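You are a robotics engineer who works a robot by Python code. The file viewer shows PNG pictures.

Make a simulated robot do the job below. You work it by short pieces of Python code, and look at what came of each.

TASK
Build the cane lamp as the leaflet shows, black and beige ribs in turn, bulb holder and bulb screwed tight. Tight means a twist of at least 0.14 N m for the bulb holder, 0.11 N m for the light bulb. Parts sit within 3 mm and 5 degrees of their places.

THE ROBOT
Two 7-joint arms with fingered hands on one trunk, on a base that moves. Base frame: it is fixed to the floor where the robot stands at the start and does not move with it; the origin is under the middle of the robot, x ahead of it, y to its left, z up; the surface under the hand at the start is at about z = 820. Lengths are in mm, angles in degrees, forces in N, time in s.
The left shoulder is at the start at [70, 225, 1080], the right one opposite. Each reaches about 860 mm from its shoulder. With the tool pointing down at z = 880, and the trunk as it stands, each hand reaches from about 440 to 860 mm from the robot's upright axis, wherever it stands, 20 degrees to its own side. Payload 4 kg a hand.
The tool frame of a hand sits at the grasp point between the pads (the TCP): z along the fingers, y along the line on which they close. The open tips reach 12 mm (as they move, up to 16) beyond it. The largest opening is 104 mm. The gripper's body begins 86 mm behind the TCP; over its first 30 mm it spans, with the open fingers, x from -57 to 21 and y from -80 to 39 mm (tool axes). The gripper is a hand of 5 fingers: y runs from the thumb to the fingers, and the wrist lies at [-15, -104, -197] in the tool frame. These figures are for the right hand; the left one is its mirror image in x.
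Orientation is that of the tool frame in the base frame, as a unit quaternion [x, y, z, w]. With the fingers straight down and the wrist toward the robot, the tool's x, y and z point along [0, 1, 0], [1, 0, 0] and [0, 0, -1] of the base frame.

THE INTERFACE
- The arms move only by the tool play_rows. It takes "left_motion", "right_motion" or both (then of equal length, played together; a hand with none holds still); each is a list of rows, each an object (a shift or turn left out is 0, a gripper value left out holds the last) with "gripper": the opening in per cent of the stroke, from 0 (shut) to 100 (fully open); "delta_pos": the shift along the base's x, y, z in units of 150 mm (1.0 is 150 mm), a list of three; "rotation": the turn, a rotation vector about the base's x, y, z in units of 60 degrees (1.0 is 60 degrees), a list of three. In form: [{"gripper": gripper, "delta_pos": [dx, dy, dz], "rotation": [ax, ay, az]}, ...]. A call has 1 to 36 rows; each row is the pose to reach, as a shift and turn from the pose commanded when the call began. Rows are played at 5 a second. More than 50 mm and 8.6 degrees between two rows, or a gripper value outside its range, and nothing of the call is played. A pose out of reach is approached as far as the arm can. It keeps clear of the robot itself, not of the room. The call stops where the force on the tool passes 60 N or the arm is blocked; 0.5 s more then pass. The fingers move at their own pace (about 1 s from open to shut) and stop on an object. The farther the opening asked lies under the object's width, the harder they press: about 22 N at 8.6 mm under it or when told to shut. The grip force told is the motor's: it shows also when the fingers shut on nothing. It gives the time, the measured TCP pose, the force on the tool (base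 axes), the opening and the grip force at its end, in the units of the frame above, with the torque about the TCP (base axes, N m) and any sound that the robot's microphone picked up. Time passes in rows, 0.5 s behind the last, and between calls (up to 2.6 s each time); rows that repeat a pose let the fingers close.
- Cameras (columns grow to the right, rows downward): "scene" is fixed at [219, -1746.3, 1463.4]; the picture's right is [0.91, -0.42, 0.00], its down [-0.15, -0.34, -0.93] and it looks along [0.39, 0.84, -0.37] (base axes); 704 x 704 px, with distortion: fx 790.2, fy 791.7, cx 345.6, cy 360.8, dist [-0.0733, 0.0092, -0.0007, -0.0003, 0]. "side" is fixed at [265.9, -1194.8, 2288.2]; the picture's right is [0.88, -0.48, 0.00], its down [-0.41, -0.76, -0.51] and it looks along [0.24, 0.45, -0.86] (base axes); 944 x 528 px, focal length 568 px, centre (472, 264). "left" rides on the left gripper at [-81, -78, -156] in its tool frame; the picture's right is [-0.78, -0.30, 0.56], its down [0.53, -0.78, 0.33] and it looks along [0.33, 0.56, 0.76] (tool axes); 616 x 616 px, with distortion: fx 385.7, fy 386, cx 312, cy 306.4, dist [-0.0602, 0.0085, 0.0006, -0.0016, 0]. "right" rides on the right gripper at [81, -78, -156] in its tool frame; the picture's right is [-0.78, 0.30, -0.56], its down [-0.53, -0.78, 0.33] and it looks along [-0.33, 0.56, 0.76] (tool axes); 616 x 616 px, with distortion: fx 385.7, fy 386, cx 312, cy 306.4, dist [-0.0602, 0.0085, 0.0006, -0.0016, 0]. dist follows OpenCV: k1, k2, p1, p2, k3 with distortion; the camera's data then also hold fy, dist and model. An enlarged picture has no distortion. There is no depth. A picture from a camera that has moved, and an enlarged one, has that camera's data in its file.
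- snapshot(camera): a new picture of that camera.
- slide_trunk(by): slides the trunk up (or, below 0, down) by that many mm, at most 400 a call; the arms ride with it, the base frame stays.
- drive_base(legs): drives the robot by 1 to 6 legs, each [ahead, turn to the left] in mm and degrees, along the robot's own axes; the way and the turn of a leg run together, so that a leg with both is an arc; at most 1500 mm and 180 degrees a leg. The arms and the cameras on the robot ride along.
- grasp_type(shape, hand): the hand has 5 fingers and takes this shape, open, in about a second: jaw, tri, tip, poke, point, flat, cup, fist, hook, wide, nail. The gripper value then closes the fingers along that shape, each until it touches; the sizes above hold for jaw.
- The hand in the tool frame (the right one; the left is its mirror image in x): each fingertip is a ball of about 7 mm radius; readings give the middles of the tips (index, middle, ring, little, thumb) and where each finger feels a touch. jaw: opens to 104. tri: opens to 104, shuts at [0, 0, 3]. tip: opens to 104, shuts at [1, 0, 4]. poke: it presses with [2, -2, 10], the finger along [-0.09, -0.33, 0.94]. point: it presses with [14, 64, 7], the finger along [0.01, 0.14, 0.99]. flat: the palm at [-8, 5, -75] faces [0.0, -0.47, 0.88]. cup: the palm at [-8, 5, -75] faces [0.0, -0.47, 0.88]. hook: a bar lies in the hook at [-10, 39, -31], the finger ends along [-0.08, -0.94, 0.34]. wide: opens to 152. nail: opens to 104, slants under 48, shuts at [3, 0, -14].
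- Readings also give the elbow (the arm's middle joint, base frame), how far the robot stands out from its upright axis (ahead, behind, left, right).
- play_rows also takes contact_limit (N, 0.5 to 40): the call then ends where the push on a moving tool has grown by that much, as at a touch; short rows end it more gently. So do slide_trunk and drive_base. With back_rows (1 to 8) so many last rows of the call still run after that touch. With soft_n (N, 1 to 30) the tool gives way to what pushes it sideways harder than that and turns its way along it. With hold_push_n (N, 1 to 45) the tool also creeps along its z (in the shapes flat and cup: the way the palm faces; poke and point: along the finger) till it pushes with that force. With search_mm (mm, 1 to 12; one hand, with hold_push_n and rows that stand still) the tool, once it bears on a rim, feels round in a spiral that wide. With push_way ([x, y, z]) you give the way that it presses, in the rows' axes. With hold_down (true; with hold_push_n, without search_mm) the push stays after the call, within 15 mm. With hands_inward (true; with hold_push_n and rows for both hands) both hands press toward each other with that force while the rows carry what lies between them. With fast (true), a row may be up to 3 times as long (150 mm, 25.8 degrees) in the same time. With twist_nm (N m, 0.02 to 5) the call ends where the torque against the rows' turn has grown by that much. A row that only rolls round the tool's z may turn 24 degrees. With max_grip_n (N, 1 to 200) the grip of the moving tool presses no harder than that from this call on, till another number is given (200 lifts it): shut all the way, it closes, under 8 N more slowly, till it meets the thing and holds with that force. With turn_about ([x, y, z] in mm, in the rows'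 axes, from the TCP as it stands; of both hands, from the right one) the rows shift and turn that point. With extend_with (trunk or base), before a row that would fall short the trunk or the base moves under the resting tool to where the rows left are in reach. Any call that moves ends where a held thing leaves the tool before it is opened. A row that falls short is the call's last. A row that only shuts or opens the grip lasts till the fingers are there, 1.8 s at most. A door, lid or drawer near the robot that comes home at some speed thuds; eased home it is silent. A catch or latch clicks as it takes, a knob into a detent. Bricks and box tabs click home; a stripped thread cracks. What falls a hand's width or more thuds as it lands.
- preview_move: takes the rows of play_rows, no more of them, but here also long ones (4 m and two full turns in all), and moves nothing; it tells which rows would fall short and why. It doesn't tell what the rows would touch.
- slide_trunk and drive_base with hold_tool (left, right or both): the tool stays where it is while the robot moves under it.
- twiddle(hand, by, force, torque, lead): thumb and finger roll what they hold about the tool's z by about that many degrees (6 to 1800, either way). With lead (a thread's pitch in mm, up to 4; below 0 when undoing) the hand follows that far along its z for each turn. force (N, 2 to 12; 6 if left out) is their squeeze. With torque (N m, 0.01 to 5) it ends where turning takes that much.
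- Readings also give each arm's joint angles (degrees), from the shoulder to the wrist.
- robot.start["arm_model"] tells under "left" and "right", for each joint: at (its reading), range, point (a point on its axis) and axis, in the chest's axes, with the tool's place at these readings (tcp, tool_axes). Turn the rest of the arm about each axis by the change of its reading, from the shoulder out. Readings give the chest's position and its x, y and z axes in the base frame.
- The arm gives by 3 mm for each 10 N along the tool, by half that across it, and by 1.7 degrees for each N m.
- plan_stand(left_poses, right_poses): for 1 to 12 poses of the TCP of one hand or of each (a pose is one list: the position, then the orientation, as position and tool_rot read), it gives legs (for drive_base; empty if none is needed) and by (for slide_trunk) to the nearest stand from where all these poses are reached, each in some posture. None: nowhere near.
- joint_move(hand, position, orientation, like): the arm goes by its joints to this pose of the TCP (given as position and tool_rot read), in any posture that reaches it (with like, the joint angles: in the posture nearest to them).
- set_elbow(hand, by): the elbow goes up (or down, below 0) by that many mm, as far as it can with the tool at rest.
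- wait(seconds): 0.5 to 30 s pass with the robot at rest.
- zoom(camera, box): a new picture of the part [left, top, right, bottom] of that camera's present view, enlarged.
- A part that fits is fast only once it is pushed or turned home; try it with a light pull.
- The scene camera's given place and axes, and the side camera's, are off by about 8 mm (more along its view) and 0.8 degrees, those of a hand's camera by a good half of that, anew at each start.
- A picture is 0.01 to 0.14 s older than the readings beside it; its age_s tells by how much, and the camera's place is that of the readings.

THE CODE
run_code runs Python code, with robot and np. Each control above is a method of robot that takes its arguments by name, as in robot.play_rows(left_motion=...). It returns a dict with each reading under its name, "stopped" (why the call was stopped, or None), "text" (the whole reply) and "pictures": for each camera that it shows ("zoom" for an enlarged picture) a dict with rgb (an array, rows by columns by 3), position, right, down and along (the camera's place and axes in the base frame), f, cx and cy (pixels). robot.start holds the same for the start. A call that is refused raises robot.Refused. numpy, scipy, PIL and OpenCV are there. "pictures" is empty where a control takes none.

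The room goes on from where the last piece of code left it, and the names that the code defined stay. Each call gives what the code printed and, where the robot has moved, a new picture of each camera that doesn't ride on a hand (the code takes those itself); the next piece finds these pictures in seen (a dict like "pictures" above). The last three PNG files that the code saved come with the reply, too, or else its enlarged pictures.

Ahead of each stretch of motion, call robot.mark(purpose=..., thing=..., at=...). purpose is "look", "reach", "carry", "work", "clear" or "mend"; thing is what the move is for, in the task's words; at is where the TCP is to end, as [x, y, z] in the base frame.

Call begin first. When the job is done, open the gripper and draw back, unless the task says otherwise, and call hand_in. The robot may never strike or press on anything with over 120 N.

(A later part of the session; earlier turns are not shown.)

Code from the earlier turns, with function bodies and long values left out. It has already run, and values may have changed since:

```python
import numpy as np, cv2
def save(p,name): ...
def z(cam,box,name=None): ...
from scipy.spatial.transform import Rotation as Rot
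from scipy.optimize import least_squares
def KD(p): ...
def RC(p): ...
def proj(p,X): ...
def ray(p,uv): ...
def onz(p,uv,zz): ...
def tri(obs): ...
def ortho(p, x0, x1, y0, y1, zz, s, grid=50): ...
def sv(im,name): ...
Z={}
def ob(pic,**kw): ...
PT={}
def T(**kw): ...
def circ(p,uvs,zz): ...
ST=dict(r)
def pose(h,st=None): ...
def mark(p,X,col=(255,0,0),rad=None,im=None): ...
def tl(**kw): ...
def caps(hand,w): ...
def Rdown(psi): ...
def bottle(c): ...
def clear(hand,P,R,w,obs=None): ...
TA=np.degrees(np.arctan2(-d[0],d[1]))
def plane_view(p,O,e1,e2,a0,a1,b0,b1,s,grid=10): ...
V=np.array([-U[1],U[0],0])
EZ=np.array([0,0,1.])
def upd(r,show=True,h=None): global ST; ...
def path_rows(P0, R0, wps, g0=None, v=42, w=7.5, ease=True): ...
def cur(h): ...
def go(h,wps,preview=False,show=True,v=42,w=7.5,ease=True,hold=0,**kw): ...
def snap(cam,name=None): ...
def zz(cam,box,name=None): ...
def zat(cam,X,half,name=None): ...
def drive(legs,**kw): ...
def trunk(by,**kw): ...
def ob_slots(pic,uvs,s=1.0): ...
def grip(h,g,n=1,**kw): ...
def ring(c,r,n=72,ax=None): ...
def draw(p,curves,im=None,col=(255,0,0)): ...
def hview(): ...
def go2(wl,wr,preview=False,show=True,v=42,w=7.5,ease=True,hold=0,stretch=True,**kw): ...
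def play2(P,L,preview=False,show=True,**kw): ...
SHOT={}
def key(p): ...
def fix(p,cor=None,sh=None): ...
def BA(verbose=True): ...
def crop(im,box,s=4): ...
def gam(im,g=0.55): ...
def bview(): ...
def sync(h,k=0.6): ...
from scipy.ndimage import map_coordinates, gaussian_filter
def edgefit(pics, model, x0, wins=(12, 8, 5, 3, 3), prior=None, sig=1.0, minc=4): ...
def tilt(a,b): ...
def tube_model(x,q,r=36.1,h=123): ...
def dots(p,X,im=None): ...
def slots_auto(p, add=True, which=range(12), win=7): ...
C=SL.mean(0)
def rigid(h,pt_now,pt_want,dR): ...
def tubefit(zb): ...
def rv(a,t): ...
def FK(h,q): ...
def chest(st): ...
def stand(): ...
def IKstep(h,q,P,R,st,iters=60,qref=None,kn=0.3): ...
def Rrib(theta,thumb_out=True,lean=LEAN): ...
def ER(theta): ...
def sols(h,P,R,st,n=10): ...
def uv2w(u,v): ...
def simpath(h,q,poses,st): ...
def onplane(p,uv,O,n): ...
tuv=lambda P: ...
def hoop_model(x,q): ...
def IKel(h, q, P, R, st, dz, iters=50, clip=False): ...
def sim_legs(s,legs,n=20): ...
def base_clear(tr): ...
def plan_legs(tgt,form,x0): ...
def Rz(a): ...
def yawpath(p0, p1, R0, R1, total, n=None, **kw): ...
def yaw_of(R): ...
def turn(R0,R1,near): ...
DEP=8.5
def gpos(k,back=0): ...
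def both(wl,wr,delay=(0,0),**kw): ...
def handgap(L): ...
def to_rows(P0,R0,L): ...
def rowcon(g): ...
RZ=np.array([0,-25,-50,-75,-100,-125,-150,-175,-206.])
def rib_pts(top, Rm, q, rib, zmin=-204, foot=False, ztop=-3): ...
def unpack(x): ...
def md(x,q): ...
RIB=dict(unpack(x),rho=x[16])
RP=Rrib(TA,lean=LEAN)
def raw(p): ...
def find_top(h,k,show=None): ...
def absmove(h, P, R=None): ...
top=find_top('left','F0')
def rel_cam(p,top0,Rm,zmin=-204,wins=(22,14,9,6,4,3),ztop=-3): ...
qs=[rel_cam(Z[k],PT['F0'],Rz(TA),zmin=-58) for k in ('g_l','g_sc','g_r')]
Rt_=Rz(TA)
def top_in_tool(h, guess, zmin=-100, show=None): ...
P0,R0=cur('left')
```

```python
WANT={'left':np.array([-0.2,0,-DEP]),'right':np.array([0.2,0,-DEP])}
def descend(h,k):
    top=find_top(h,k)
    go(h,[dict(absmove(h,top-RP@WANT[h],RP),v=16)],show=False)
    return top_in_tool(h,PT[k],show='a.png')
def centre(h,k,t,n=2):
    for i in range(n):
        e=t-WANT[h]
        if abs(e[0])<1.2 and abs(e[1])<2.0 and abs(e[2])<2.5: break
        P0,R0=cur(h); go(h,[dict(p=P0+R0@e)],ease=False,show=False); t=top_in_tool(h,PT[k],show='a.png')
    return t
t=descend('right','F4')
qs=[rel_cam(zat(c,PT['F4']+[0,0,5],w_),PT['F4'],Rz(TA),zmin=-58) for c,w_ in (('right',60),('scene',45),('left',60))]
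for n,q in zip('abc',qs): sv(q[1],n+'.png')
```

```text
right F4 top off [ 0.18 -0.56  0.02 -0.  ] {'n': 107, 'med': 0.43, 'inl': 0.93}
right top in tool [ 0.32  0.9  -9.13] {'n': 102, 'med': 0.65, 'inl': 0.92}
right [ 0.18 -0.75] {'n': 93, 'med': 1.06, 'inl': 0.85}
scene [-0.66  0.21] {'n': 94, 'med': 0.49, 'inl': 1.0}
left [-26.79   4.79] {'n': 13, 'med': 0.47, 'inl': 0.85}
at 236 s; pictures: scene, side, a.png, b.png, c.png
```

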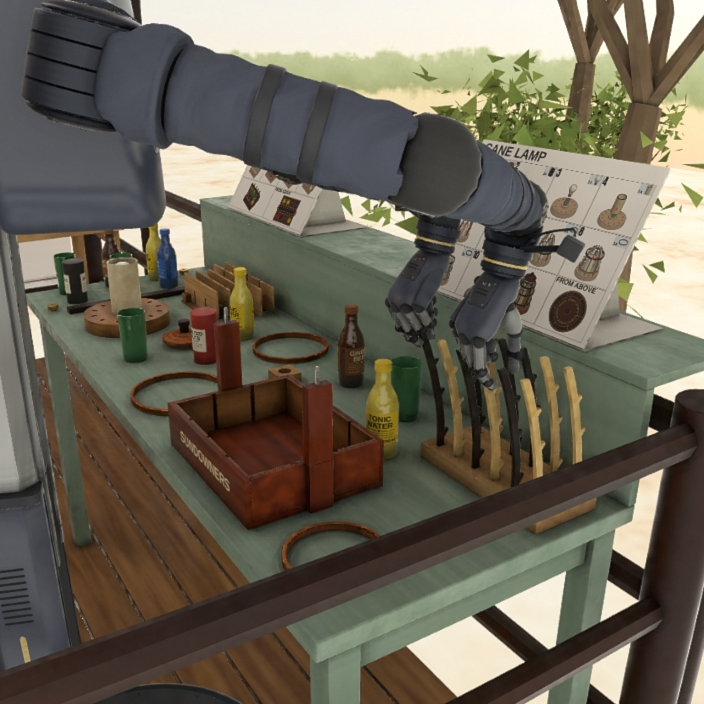

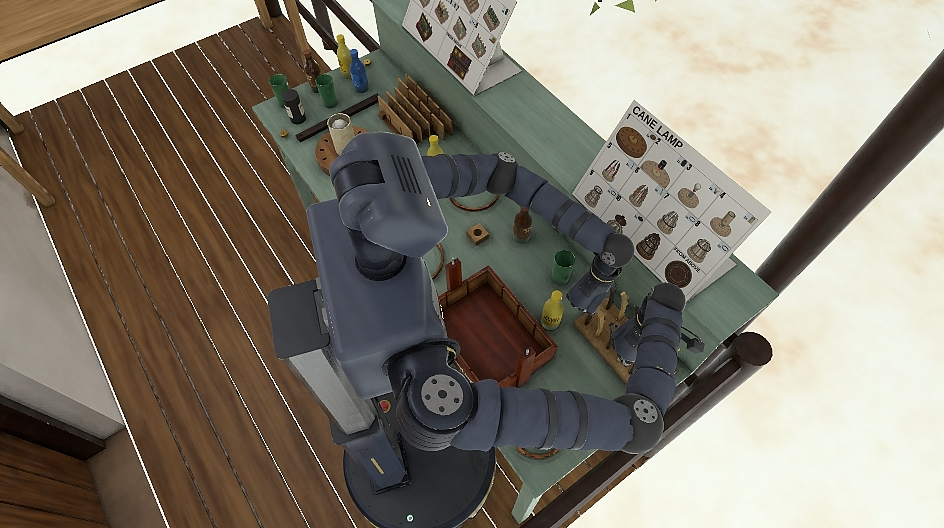

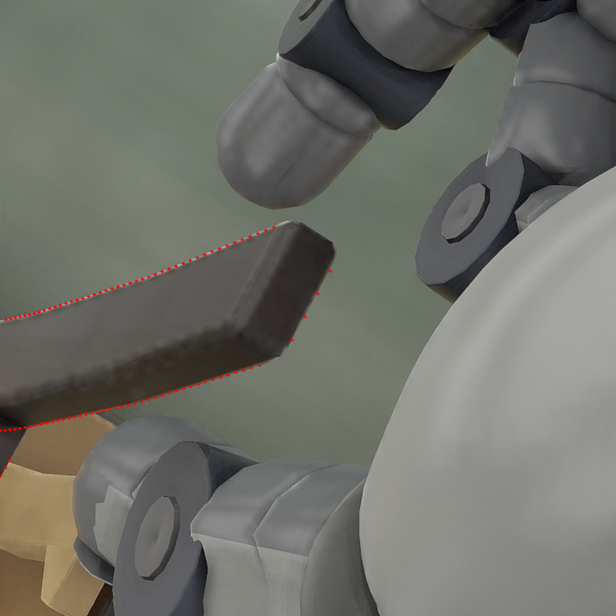

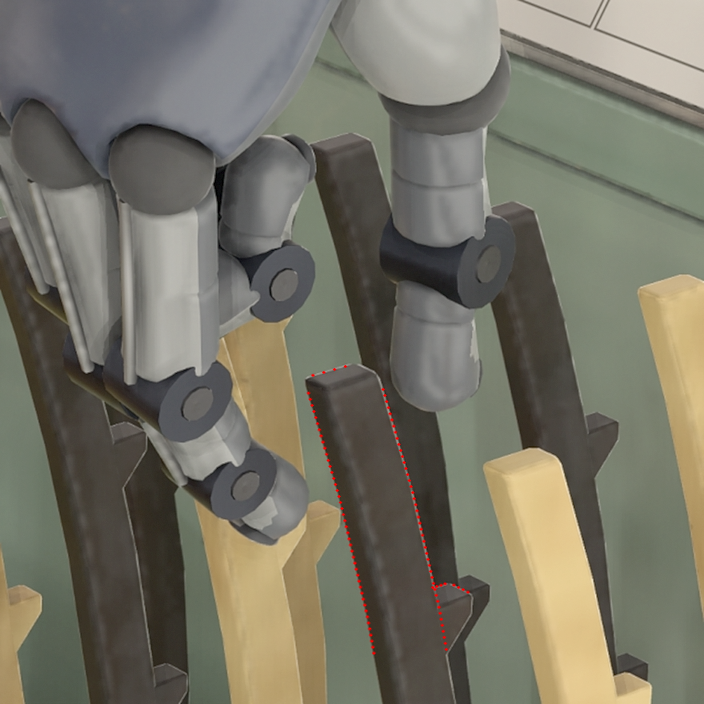

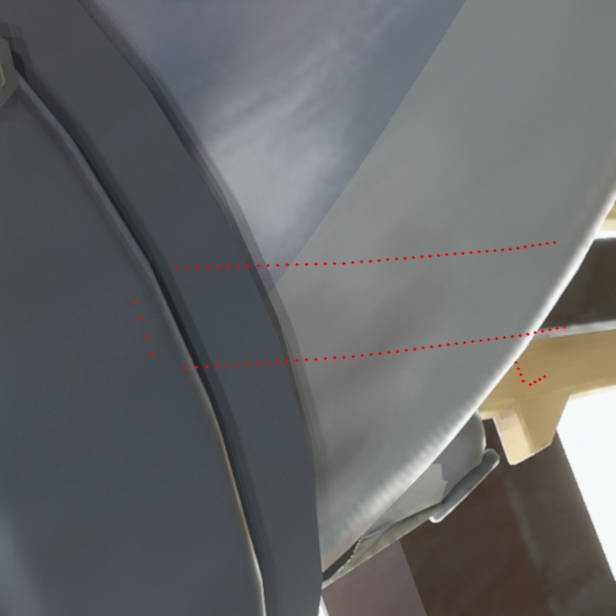

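```python
es=[]
for nm,uvs in (('index',[(274,152),(272,506)]),('thumb',[(140,483),(437,367)])):
    X,e=tri([(q[0],uv) for q,uv in zip(qs,uvs)]); print(nm,(X-PT['F4'])@Rt_,(X-gpos('F4'))@RP,e); es.append(((X-PT['F4'])@Rt_)[1])
if abs(np.mean(es))<1.5:
    r=grip('right',0,max_grip_n=15); t=top_in_tool('right',PT['F4'],show='a.png')
```

```text
index [-13.36   0.99 -21.71] [-0.99 20.66  6.45] [0.3, 0.3]
thumb [22.02 -1.51 -2.79] [  1.51 -19.28   2.5 ] [0.6, 0.6]
time: 237.2 | right_position: [834.7, -940.3, 1045.3] | right_tool_rot: [0.737, -0.646, 0.129, -0.149] | right_wrist_force: [1.6, -0.3, -0.2] | right_mean force: [0.35, 0.04, 0.2] | right_moment: [-0.04, 0.02, 0.03] | right_grip_width: 7.7 | right_grasp_force: 14.6 | right_touch: [[1.1, 7.4, 5.3], -, -, -, [0.5, -5.2, 2.1]] | right_joint angles: [74.3, 20.2, -96.2, 69.3, -92.3, 86.2, 31.3] | right joints allow a turn about the tool's z of: [120.0, -140.0] | robot x, y, heading: [306.8, -714.7, -10.9]
[1.2, 11.4, 4.1] [-0.4, -10.6, 3.2]
right top in tool [ 0.27  2.29 -9.6 ] {'n': 91, 'med': 0.73, 'inl': 0.8}
at 237 s; pictures: scene, side, a.png
```

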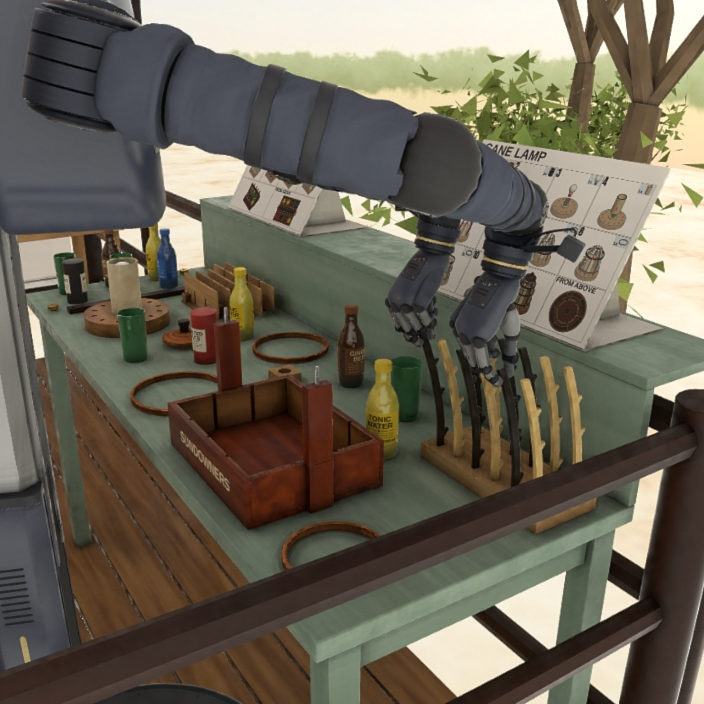

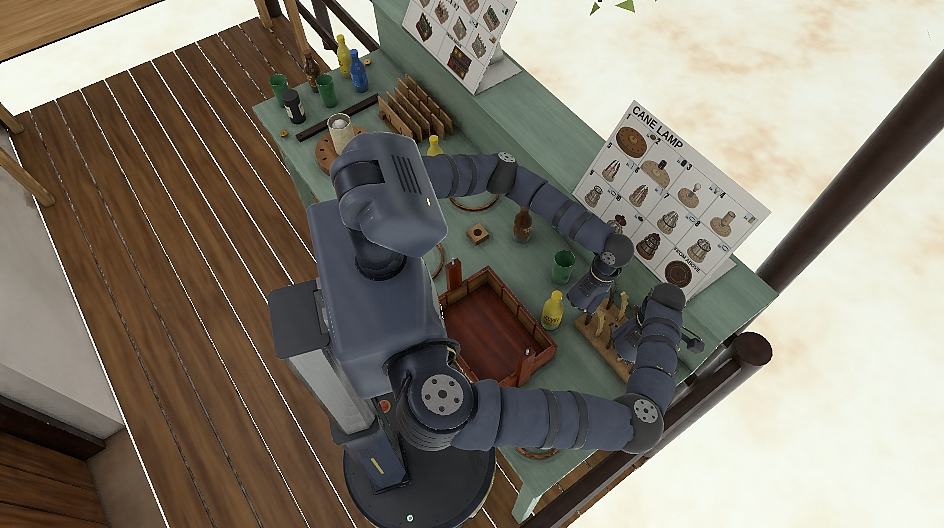

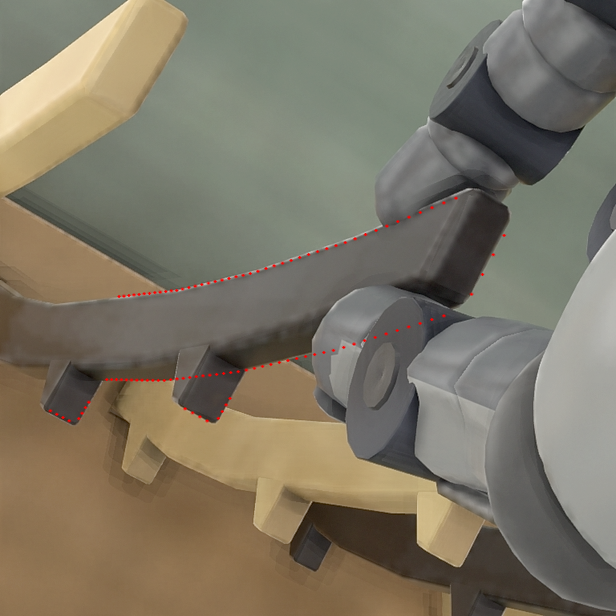

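```python
robot.mark(purpose='carry',thing='black ribs',at=[C[0],C[1],1050])
def ribfit(h,pics,x0=None,wins=(14,10,7,5,3,3),foot=True,zmin=None,prior=(1.5,1.5,1.5,4,4,4),top0=None,R0=None):
    # rib pose as a change from where it should hang in the hand; returns top, frame, foot
    P,R=pose(h)
    if top0 is None: top0=P+R@INH[h][0]; R0=R@INH[h][1]
    pv=-top0+ (top0+R0@np.array([4.6,0,-11.]))
    def ps(x):
        dR=R0@Rot.from_rotvec(np.radians(x[3:])).as_matrix()@R0.T; return top0+pv-dR@pv+R0@x[:3],dR@R0
    md=lambda x,q:rib_pts(*ps(x),q,RIB,zmin=zmin or RIB['zf']+2,foot=foot,ztop=-22)
    x,inf=edgefit(pics,md,np.zeros(6) if x0 is None else x0,wins=wins,prior=np.array(prior,float))
    top,Rm=ps(x); return top,Rm,top+Rm@[RIB['r'][-1],0,RIB['zf']],x,inf,[dots(p,md(x,fix(p))[0],gam(p['rgb'],0.7)) for p in pics]
INH={h:(WANT[h].copy(),RP.T@Rz(TA)) for h in WANT}
r=go2([dict(p=cur('left')[0]+[0,0,42])],[dict(p=cur('right')[0]+[0,0,42])],v=5,ease=False,contact_limit=6)
Z['u_l']=zat('left',PT['F0']+[35,0,-100],85,'a.png'); Z['u_r']=zat('right',PT['F4']+[35,0,-100],85,'b.png'); Z['u_sc']=zat('scene',PT['F1']+[25,0,-70],85,'c.png')
```

```text
time: 239.6 | left_position: [810.2, -767.3, 1086.7] | left_tool_rot: [0.737, -0.648, 0.127, -0.144] | left_wrist_force: [0.2, 0.1, -0.3] | left_moment: [-0.03, -0.01, 0.0] | left_grip_width: 7.2 | left_grasp_force: 15.5 | left_touch: [[-1.2, 7.1, 4.0], -, -, -, [0.0, -4.6, 2.8]] | left_joint angles: [64.5, 16.5, -76.1, 80.4, 79.5, -94.2, -100.2] | right_position: [833.4, -941.1, 1086.6] | right_tool_rot: [0.737, -0.646, 0.128, -0.148] | right_wrist_force: [-0.1, -0.6, 0.1] | right_moment: [0.0, 0.02, 0.01] | right_grip_width: 7.1 | right_grasp_force: 14.6 | right_touch: [[0.8, 7.4, 3.7], -, -, -, [0.6, -4.8, 3.5]] | right_joint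 angles: [77.9, 21.9, -94.6, 73.1, -90.2, 90.1, 32.9] | left joints allow a turn about the tool's z of: [110.0, -200.0] | right joints allow a turn about the tool's z of: [140.0, -140.0] | robot x, y, heading: [306.8, -714.7, -10.9]
at 240 s; pictures: scene, side, a.png, b.png, c.png
```

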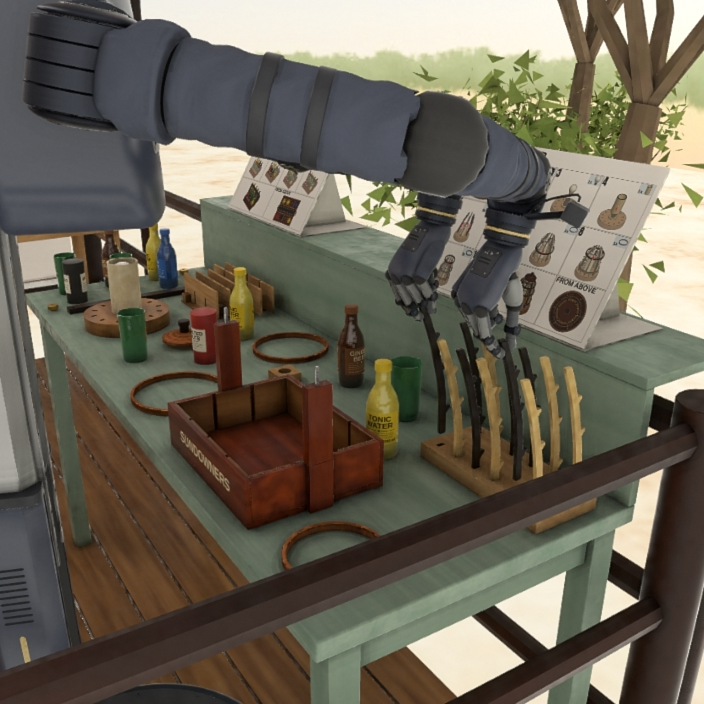

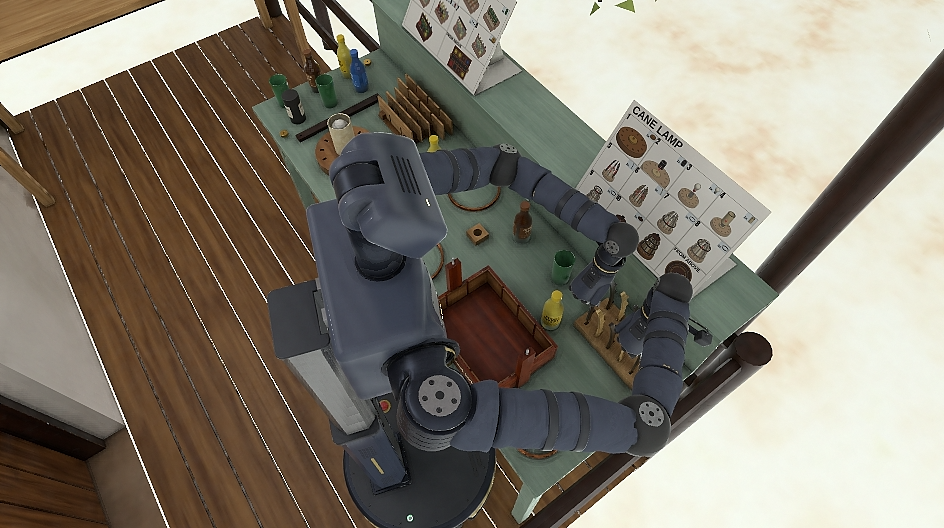

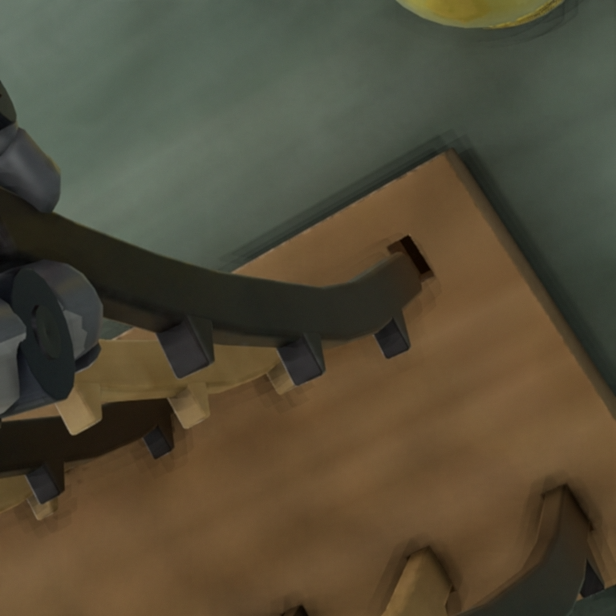

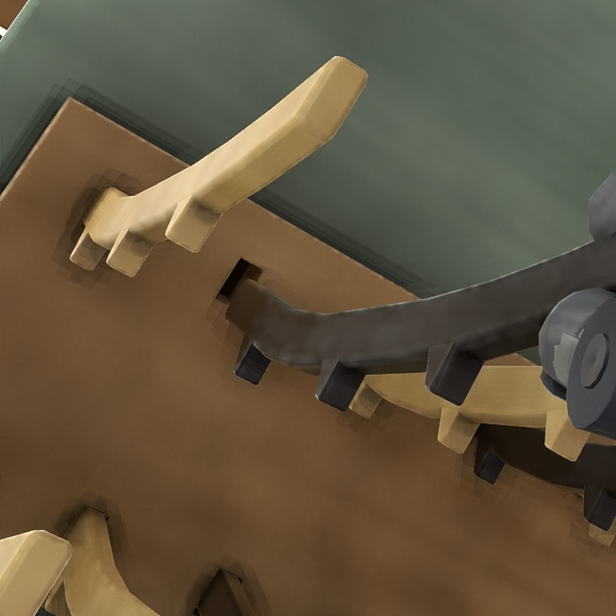

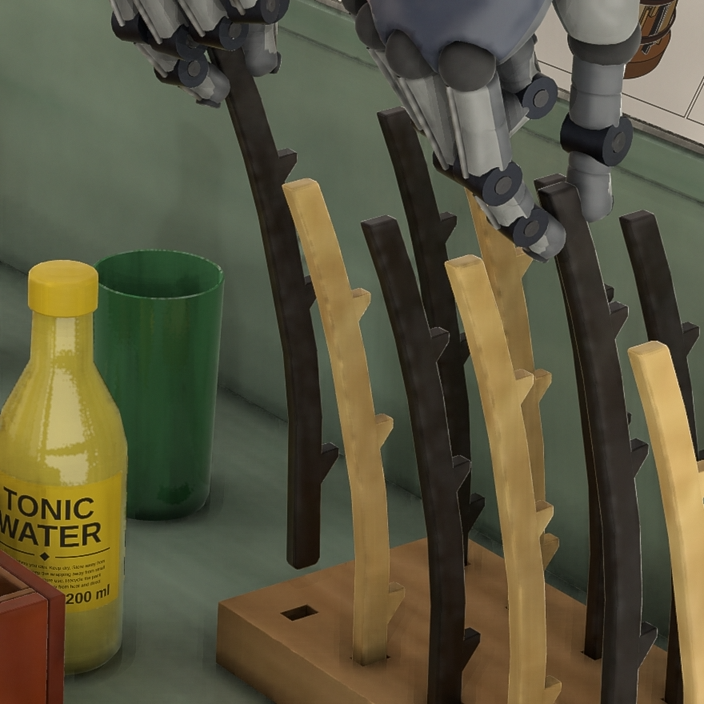

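```python
Z['u_sc2']=zat('scene',PT['F0']+[45,0,-170],30)
top,Rm,ft,x,inf,ims=ribfit('left',[Z['u_sc']],foot=False,zmin=-204,prior=(1.5,.5,1.5,.3,3,.3)); print(x,inf)
sv(plane_view(Z['u_sc2'],top+Rm@[0,-3.17,0],Rm[:,0],Rm[:,2],30,70,-240,-170,12,5),'a.png')
```

```text
[-2.83  0.1   0.3   0.24 -1.35 -0.02] {'n': 109, 'med': 0.25, 'inl': 0.95}
at 240 s; pictures: a.png
```

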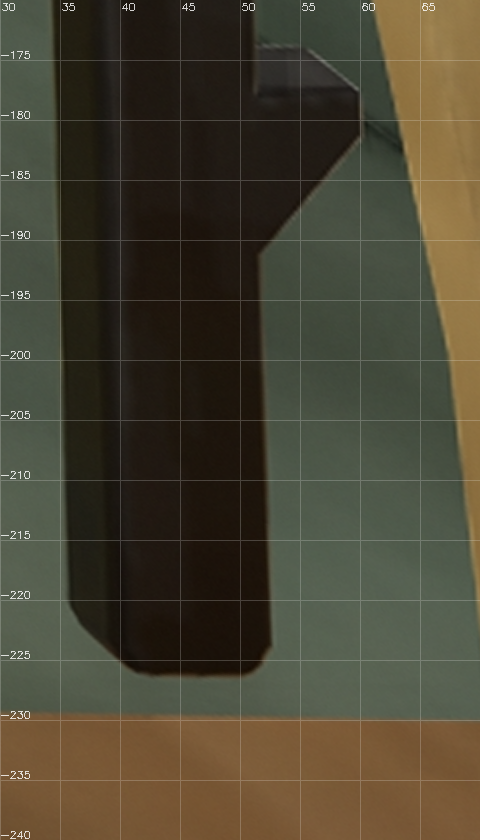

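```python
RIB['zf']=-226.3; RF=46.85
def rib_pts(top,Rm,q,rib,zmin=-204,foot=False,ztop=-3):
    o=(q['position']-top)@Rm; zs=np.linspace(ztop,zmin,44)
    rz=np.r_[RZ,-240][::-1]; rr=np.r_[rib['r'],47.2][::-1]; f=lambda z:np.interp(z,rz,rr)
    c=np.c_[f(zs),0*zs,zs]; tn=np.c_[(f(zs+2)-f(zs-2))/4,0*zs,np.ones_like(zs)]; tn[0]=tn[1]
    n=np.cross(tn,c-o)[:,:2]; n/=np.linalg.norm(n,axis=1,keepdims=True); a,b,rho=rib['a'],rib['b'],rib['rho']
    sp=np.c_[np.tanh(n*25)*[a-rho,b-rho]+rho*n,0*zs]; X=[c+sp,c-sp]; Tn=[tn,tn]
    sd=np.sign(o[1]); t=np.linspace(-0.6,0.6,4)[:,None]; ex=np.array([1.,0,0]); ey=np.array([0,1.,0])
    X+=[-sd*b*ey+t*a*ex]; Tn+=[np.tile(ex,(4,1))]
    for z,ro in zip(rib['bz'],rib['bo']):
        X+=[ro*ex+z*EZ+t*rib['bb']*ey,(ro-2.5)*ex+z*EZ-sd*rib['bb']*ey+t*2.5*ex]; Tn+=[np.tile(ey,(4,1)),np.tile(ex,(4,1))]
    if foot:
        t=np.linspace(-0.65,0.65,10)[:,None]; steep=(o[2]-rib['zf'])>np.hypot(o[0]-RF,o[1])
        X+=[RF*ex+(rib['zf']+(1.3 if steep else 0.2))*EZ+sd*(b-(0 if steep else 0.8))*ey+t*a*ex]; Tn+=[np.tile(ex,(10,1))]
    return top+np.vstack(X)@Rm.T,np.vstack(Tn)@Rm.T
def ribfit(h,pics,x0=None,wins=(14,10,7,5,3,3),foot=True,zmin=None,prior=(1.5,1.5,1.0,4,4,4),top0=None,R0=None):
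    P,R=pose(h)
    if top0 is None: top0=P+R@INH[h][0]; R0=R@INH[h][1]
    pv=R0@np.array([4.6,0,-11.])
    def ps(x):
        dR=R0@Rot.from_rotvec(np.radians(x[3:])).as_matrix()@R0.T; return top0+pv-dR@pv+R0@x[:3],dR@R0
    md=lambda x,q:rib_pts(*ps(x),q,RIB,zmin=zmin or RIB['zf']+3,foot=foot,ztop=-22)
    x,inf=edgefit(pics,md,np.zeros(6) if x0 is None else x0,wins=wins,prior=np.array(prior,float)/3)
    top,Rm=ps(x); return top,Rm,top+Rm@[RF,0,RIB['zf']],x,inf,[dots(p,md(x,fix(p))[0],gam(p['rgb'],0.7)) for p in pics]
def inhand(h,pics,**kw):
    top,Rm,ft,x,inf,ims=ribfit(h,pics,**kw); P,R=pose(h); INH[h]=((top-P)@R,R.T@Rm); print(h,'change',x,inf,'foot',ft); return top,Rm,ft,ims
for h,k,n in (('left','u_l','a'),('right','u_r','b')):
    top,Rm,ft,ims=inhand(h,[Z[k]]); sv(ims[0],n+'.png')
def rob(a,l,z):
    s=stand(); return np.array([s[0],s[1],0])+Rz(s[2])@[a,l,z]
Pl,Rl=cur('left'); Pr,Rr=cur('right')
wl=[dict(p=Pl*[1,1,0]+[0,0,1290],blend=12,v=35),dict(p=rob(490,90,1296))]
wr=[dict(p=Pr*[1,1,0]+[0,0,1290],blend=12,v=35),dict(p=rob(470,-290,1296))]
P_,L_=both(wl,wr); r=play2(P_,L_,preview=True)
stL=(*uv2w(262,-345),TA+57,1440)
legs=plan_legs(stL,lambda x,d:[[-50,x[0]],[x[1],d-x[0]]],[115,440])
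```

```text
left change [-1.25  0.38 -3.7   1.83 -1.29 -5.86] {'n': 114, 'med': 0.47, 'inl': 0.86} foot [ 855.39 -758.71  865.3 ]
right change [-1.57  2.08 -6.1  -1.38 -1.09  3.75] {'n': 118, 'med': 0.5, 'inl': 0.83} foot [ 879.49 -934.83  863.  ]
12 rows; every row is in reach
left fingertips at the last pose, as now bent (base frame): [[796.0, -719.0, 1289.0], [786.0, -730.0, 1352.0], [787.0, -747.0, 1358.0], [788.0, -759.0, 1363.0], [815.0, -719.0, 1297.0]]
right fingertips at the last pose, as now bent (base frame): [[706.0, -1090.0, 1288.0], [693.0, -1083.0, 1352.0], [689.0, -1067.0, 1359.0], [688.0, -1055.0, 1363.0], [724.0, -1087.0, 1297.0]]
[[-50.0, 120.4], [449.1, -45.3]] err [-0. -0.] clear (51, 64)
at 240 s; pictures: scene, side, a.png, b.png
```

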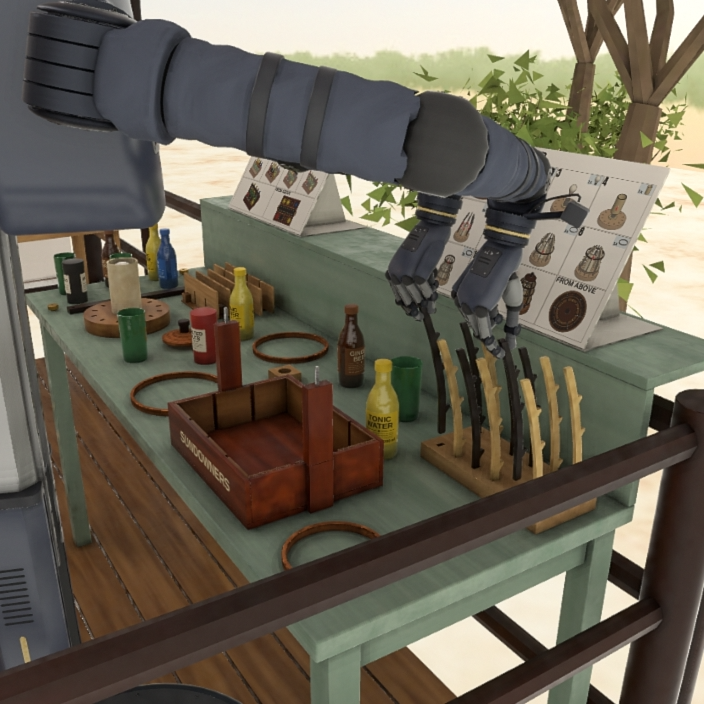

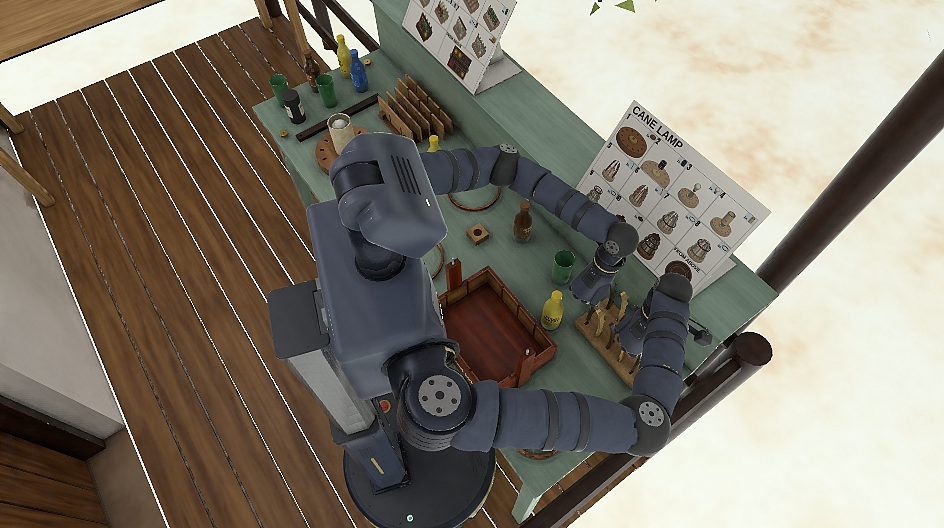

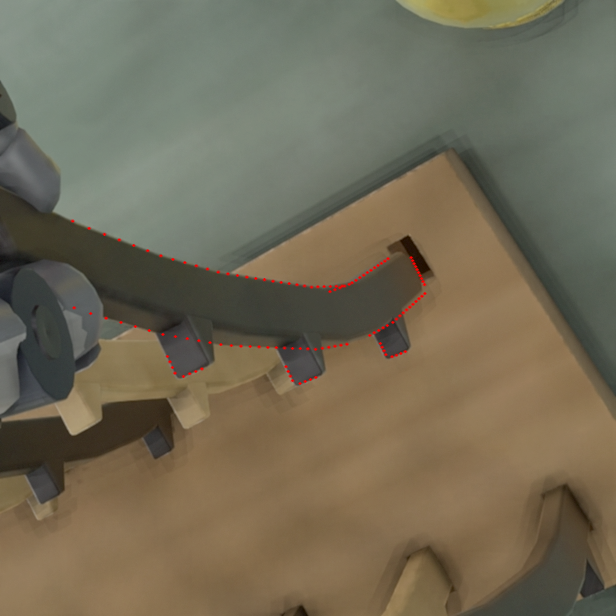

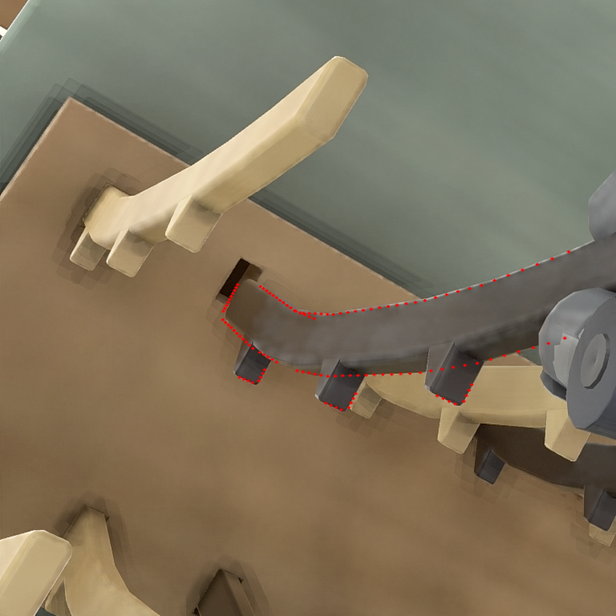

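```python
def edgefit(pics,model,x0,wins=(12,8,5,3,3),prior=None,sig=1.0,minc=4,seff=2.0,xp=None):
    x=np.array(x0,float); xp=x.copy() if xp is None else np.array(xp,float); Q=[fix(p) if 'fixed' not in p else p for p in pics]
    IM=[np.stack([gaussian_filter(p['rgb'][...,c].astype(float)**0.7*5.3,sig) for c in range(3)],0) for p in pics]
    for wn in wins:
        data=[]
        for q,im in zip(Q,IM):
            X,Tn,*m=model(x,q); uv=proj(q,X); t=proj(q,X+0.2*Tn)-uv; t/=np.linalg.norm(t,axis=1,keepdims=True)+1e-12; n=np.c_[-t[:,1],t[:,0]]
            s=np.arange(-wn-1,wn+1.01,0.25); pts=uv[:,None]+s[None,:,None]*n[:,None]; pr=0
            for dt in (-2,0,2):
                pp=pts+dt*t[:,None]; pr=pr+np.stack([map_coordinates(c,[pp[...,1],pp[...,0]],order=1,mode='nearest') for c in im],-1)/3
            g=np.linalg.norm(pr[:,8:]-pr[:,:-8],axis=-1)/2; sm=s[4:-4]
            k=np.argmax(g*np.exp(-0.5*(sm/(wn*0.9))**2),1); gm=g[np.arange(len(k)),k]
            ok=(gm>minc)&(k>0)&(k<len(sm)-1)&(uv[:,0]>2)&(uv[:,1]>2)&(uv[:,0]<im.shape[2]-3)&(uv[:,1]<im.shape[1]-3)
            if m: ok&=m[0]
            data.append((uv+sm[k][:,None]*n,n,ok))
        c=max(0.8,wn/3)
        er=lambda y:np.concatenate([(((proj(q,model(y,q)[0])-e)*n).sum(1))[ok] for q,(e,n,ok) in zip(Q,data)])
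        def res(y):
            r=er(y); r=np.sign(r)*c*np.sqrt(np.log1p((r/c)**2))/seff
            return r if prior is None else np.r_[r,(y-xp)/prior]
        x=least_squares(res,x).x
    e=np.abs(er(x)); return x,dict(n=len(e),med=round(float(np.median(e)),2) if len(e) else 9,inl=round(float(np.mean(e<1.5)),2) if len(e) else 0)
def FX(p): return p if 'fixed' in p else fix(p)
def dots(p,X,im=None):
    im=p['rgb'].copy() if im is None else im
    for uv in proj(FX(p),X): cv2.circle(im,tuple(int(round(v*16)) for v in np.clip(uv,-1e4,1e4)),14,(255,0,0),-1,cv2.LINE_AA,4)
    return im
def ribfit(h,pics,x0=None,wins=(16,12,8,5,3,3),foot=True,zmin=None,prior=(1.0,0.6,0.5,3,3,1.0),top0=None,R0=None):
    P,R=pose(h)
    if top0 is None: top0=P+R@INH0[h][0]; R0=R@INH0[h][1]
    pv=R0@np.array([4.6,0,-11.])
    def ps(x):
        dR=R0@Rot.from_rotvec(np.radians(x[3:])).as_matrix()@R0.T; return top0+pv-dR@pv+R0@x[:3],dR@R0
    md=lambda x,q:rib_pts(*ps(x),q,RIB,zmin=zmin or RIB['zf']+3,foot=foot,ztop=-22)
    x,inf=edgefit(pics,md,np.zeros(6) if x0 is None else x0,wins=wins,prior=np.array(prior,float),xp=np.zeros(6))
    top,Rm=ps(x); return top,Rm,top+Rm@[RF,0,RIB['zf']],x,inf,[dots(p,md(x,FX(p))[0],gam(p['rgb'],0.7)) for p in pics]
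INX={}
def inhand(h,pics,**kw):
    top,Rm,ft,x,inf,ims=ribfit(h,pics,x0=INX.get(h),**kw); P,R=pose(h); INH[h]=((top-P)@R,R.T@Rm); INX[h]=x; print(h,'change',x,inf,'foot',ft); return top,Rm,ft,ims
INH0={'left':(np.array([0.2,0.3,-8.4]),RP.T@Rz(TA)),'right':(np.array([0.3,1.0,-9.3]),RP.T@Rz(TA))}
for h,k,n in (('left','u_l','a'),('right','u_r','b')):
    top,Rm,ft,ims=inhand(h,[Z[k]]); sv(ims[0],n+'.png')
top,Rm,ft,ims=inhand('left',[Z['u_l'],Z['u_sc']])
```

```text
left change [-2.05  0.77 -0.14  0.35 -1.51 -0.71] {'n': 100, 'med': 0.56, 'inl': 0.91} foot [ 855.26 -760.27  868.8 ]
right change [-0.84  0.44 -0.05 -0.41 -1.04  0.98] {'n': 111, 'med': 0.62, 'inl': 0.83} foot [ 878.74 -935.16  869.32]
left change [-1.75  0.67 -0.45  0.81 -1.41 -1.03] {'n': 221, 'med': 0.73, 'inl': 0.81} foot [ 855.05 -758.93  868.43]
at 240 s; pictures: a.png, b.png
```

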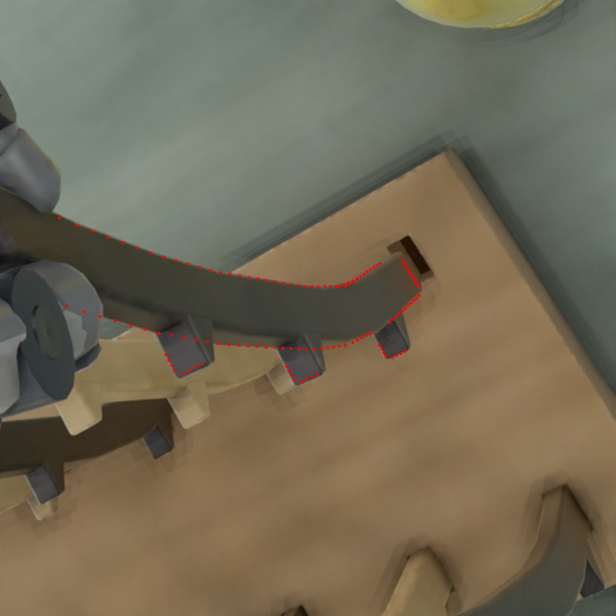

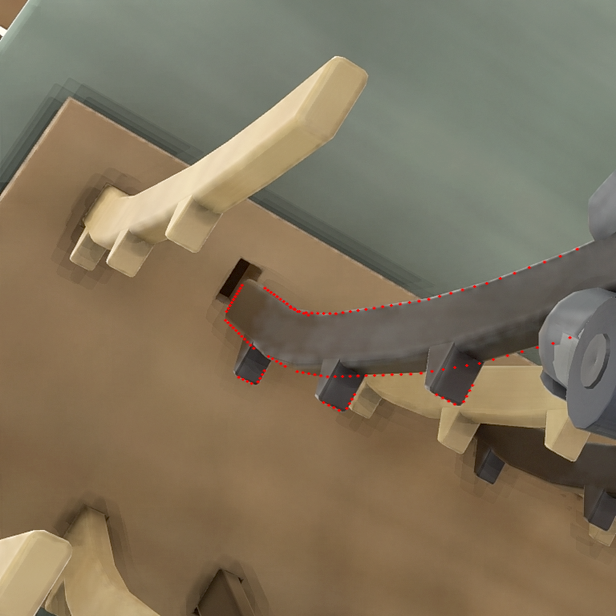

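```python
r=play2(P_,L_); print(ST['left_elbow'],ST['right_elbow'])
if not r['stopped']:
    legs=plan_legs(stL,lambda x,d:[[-60,x[0]],[x[1],d-x[0]]],[115,440])
    drive(legs); print(stand(),stL)
    Z['c_l']=snap('left','a.png'); Z['c_r']=snap('right','b.png')
```

```text
time: 242.5 | left_position: [805.2, -717.9, 1295.3] | left_tool_rot: [0.737, -0.648, 0.126, -0.143] | left_wrist_force: [0.0, -0.2, 0.0] | left_moment: [0.01, 0.0, 0.0] | left_grip_width: 7.4 | left_grasp_force: 15.0 | left_touch: [[-1.2, 6.4, 4.5], -, -, -, [1.4, -5.0, 2.9]] | left_joint angles: [90.4, 26.5, -78.3, 92.4, 106.0, -102.7, -92.2] | right_position: [714.1, -1087.3, 1296.0] | right_tool_rot: [0.737, -0.646, 0.128, -0.148] | right_wrist_force: [0.8, 0.3, -0.8] | right_moment: [-0.04, -0.01, 0.01] | right_grip_width: 8.1 | right_grasp_force: 15.4 | right_touch: [[3.4, 6.3, 3.6], -, -, -, [2.0, -5.0, 2.6]] | right_joint angles: [101.4, 55.9, -92.1, 104.2, -74.4, 107.8, 31.3] | left joints allow a turn about the tool's z of: [100.0, -170.0] | right joints allow a turn about the tool's z of: [150.0, -190.0] | robot x, y, heading: [306.8, -714.7, -10.9]
[739.3, -436.4, 1454.2] [472.2, -1244.8, 1487.2]
[[-60.0, 119.0], [454.9, -43.8]] err [-0. -0.] clear (55, 64)
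time: 250.9 | left_position: [458.0, 169.6, 1297.3] | left_tool_rot: [0.978, -0.075, 0.013, -0.193] | left_wrist_force: [-0.3, -0.4, 0.0] | left_moment: [0.01, 0.01, -0.03] | left_grip_width: 5.9 | left_grasp_force: 14.7 | left_touch: [[-1.9, 4.9, 2.3], -, -, -, [-2.4, -7.8, 3.3]] | left_joint angles: [90.6, 26.3, -78.0, 92.3, 105.9, -103.2, -92.0] | right_position: [787.4, -21.1, 1298.9] | right_tool_rot: [0.978, -0.073, 0.013, -0.195] | right_wrist_force: [0.1, 0.1, -0.2] | right_moment: [0.03, 0.04, -0.04] | right_grip_width: 8.1 | right_grasp_force: 15.3 | right_touch: [[4.2, 7.1, 3.4], -, -, -, [4.3, -5.0, 2.7]] | right_joint angles: [101.5, 55.9, -91.8, 104.1, -74.2, 108.2, 31.4] | robot x, y, heading: [313.5, -309.5, 62.6]
(313.5, -309.5, 62.6, 1447.6) (np.float64(303.5289830212384), np.float64(-309.0940899889429), np.float64(64.26576180665975), 1440)
at 251 s; pictures: scene, side, a.png, b.png
```

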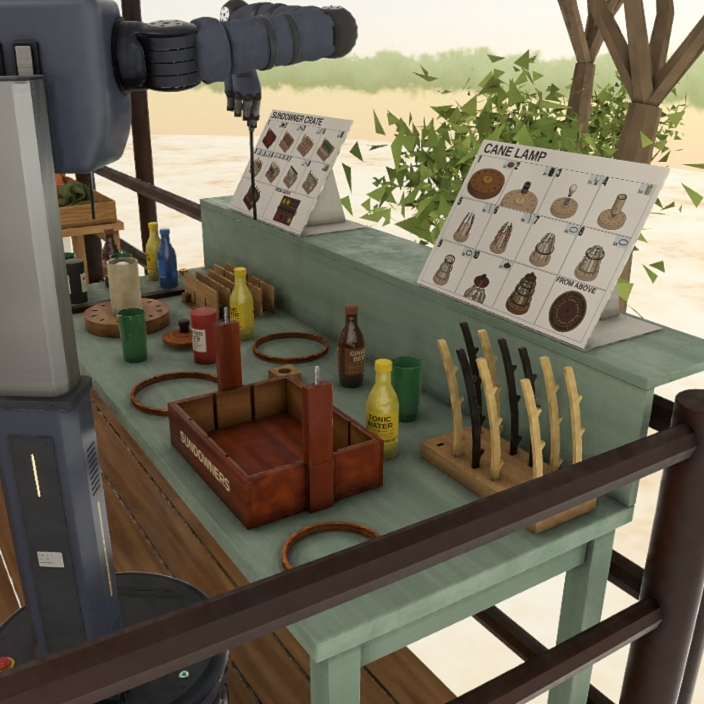

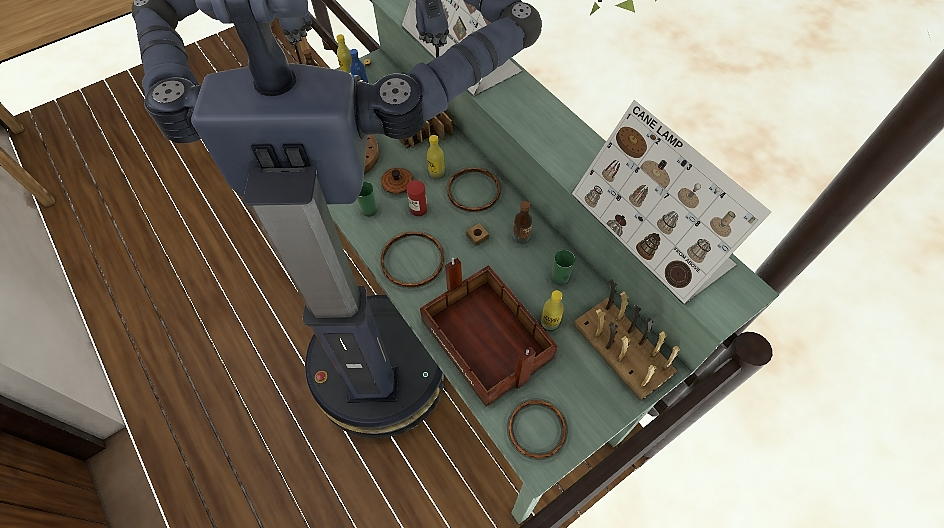

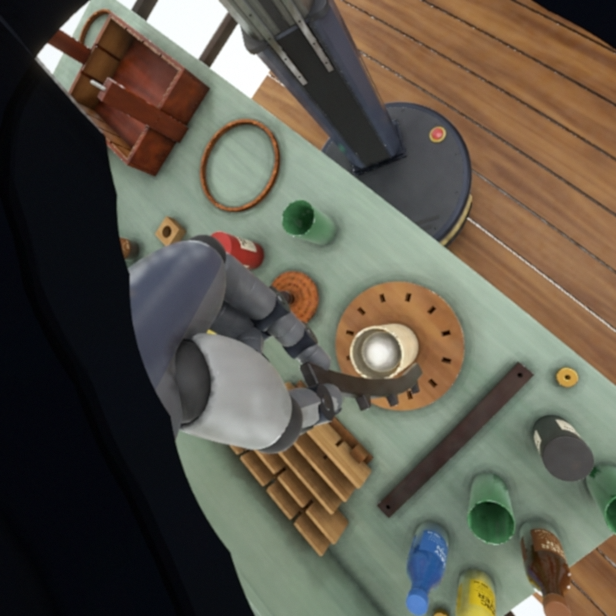

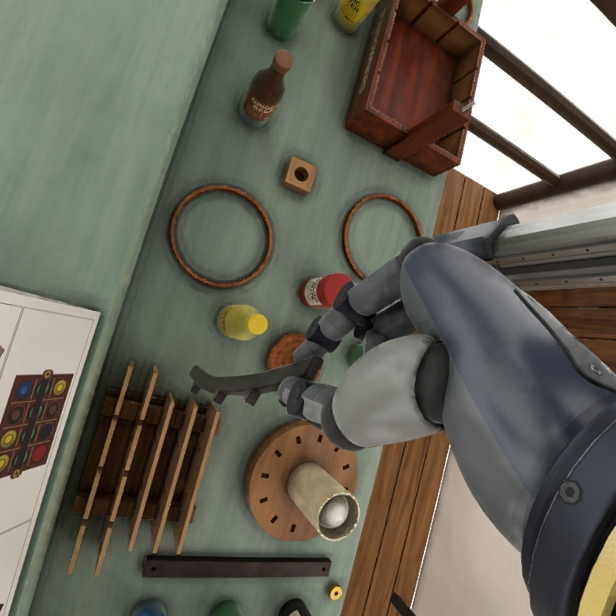

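```python
for h in ('left','right'): print(h,ST[h+'_fingertips'][0],ST[h+'_fingertips'][4],ST[h+'_touch'])
def ribpic(h,half=88):
    P,R=pose(h); return zat(h,P+R@(INH[h][0]+INH[h][1]@[22,0,-62]),half)
for h,n in (('left','a'),('right','b')):
    p=ribpic(h); top,Rm,ft,ims=inhand(h,[p],prior=(1.5,3,0.5,4,4,3),wins=(25,18,12,8,5,3,3)); sv(ims[0],n+'.png')
```

```text
left [-1.0, 7.7, 2.8] [-1.9, -11.8, 3.6] [[-1.9, 4.9, 2.3], None, None, None, [-2.4, -7.8, 3.3]]
right [4.2, 11.3, 3.7] [3.8, -10.2, 2.2] [[4.2, 7.1, 3.4], None, None, None, [4.3, -5.0, 2.7]]
left change [-3.5   1.63 -0.07  2.71 -2.15 -7.  ] {'n': 39, 'med': 0.76, 'inl': 0.77} foot [ 458.6   217.56 1080.3 ]
right change [-1.7  -5.05 -0.07  2.79 -1.33 -0.69] {'n': 27, 'med': 0.66, 'inl': 0.74} foot [ 789.02   25.05 1082.08]
at 251 s; pictures: a.png, b.png
```

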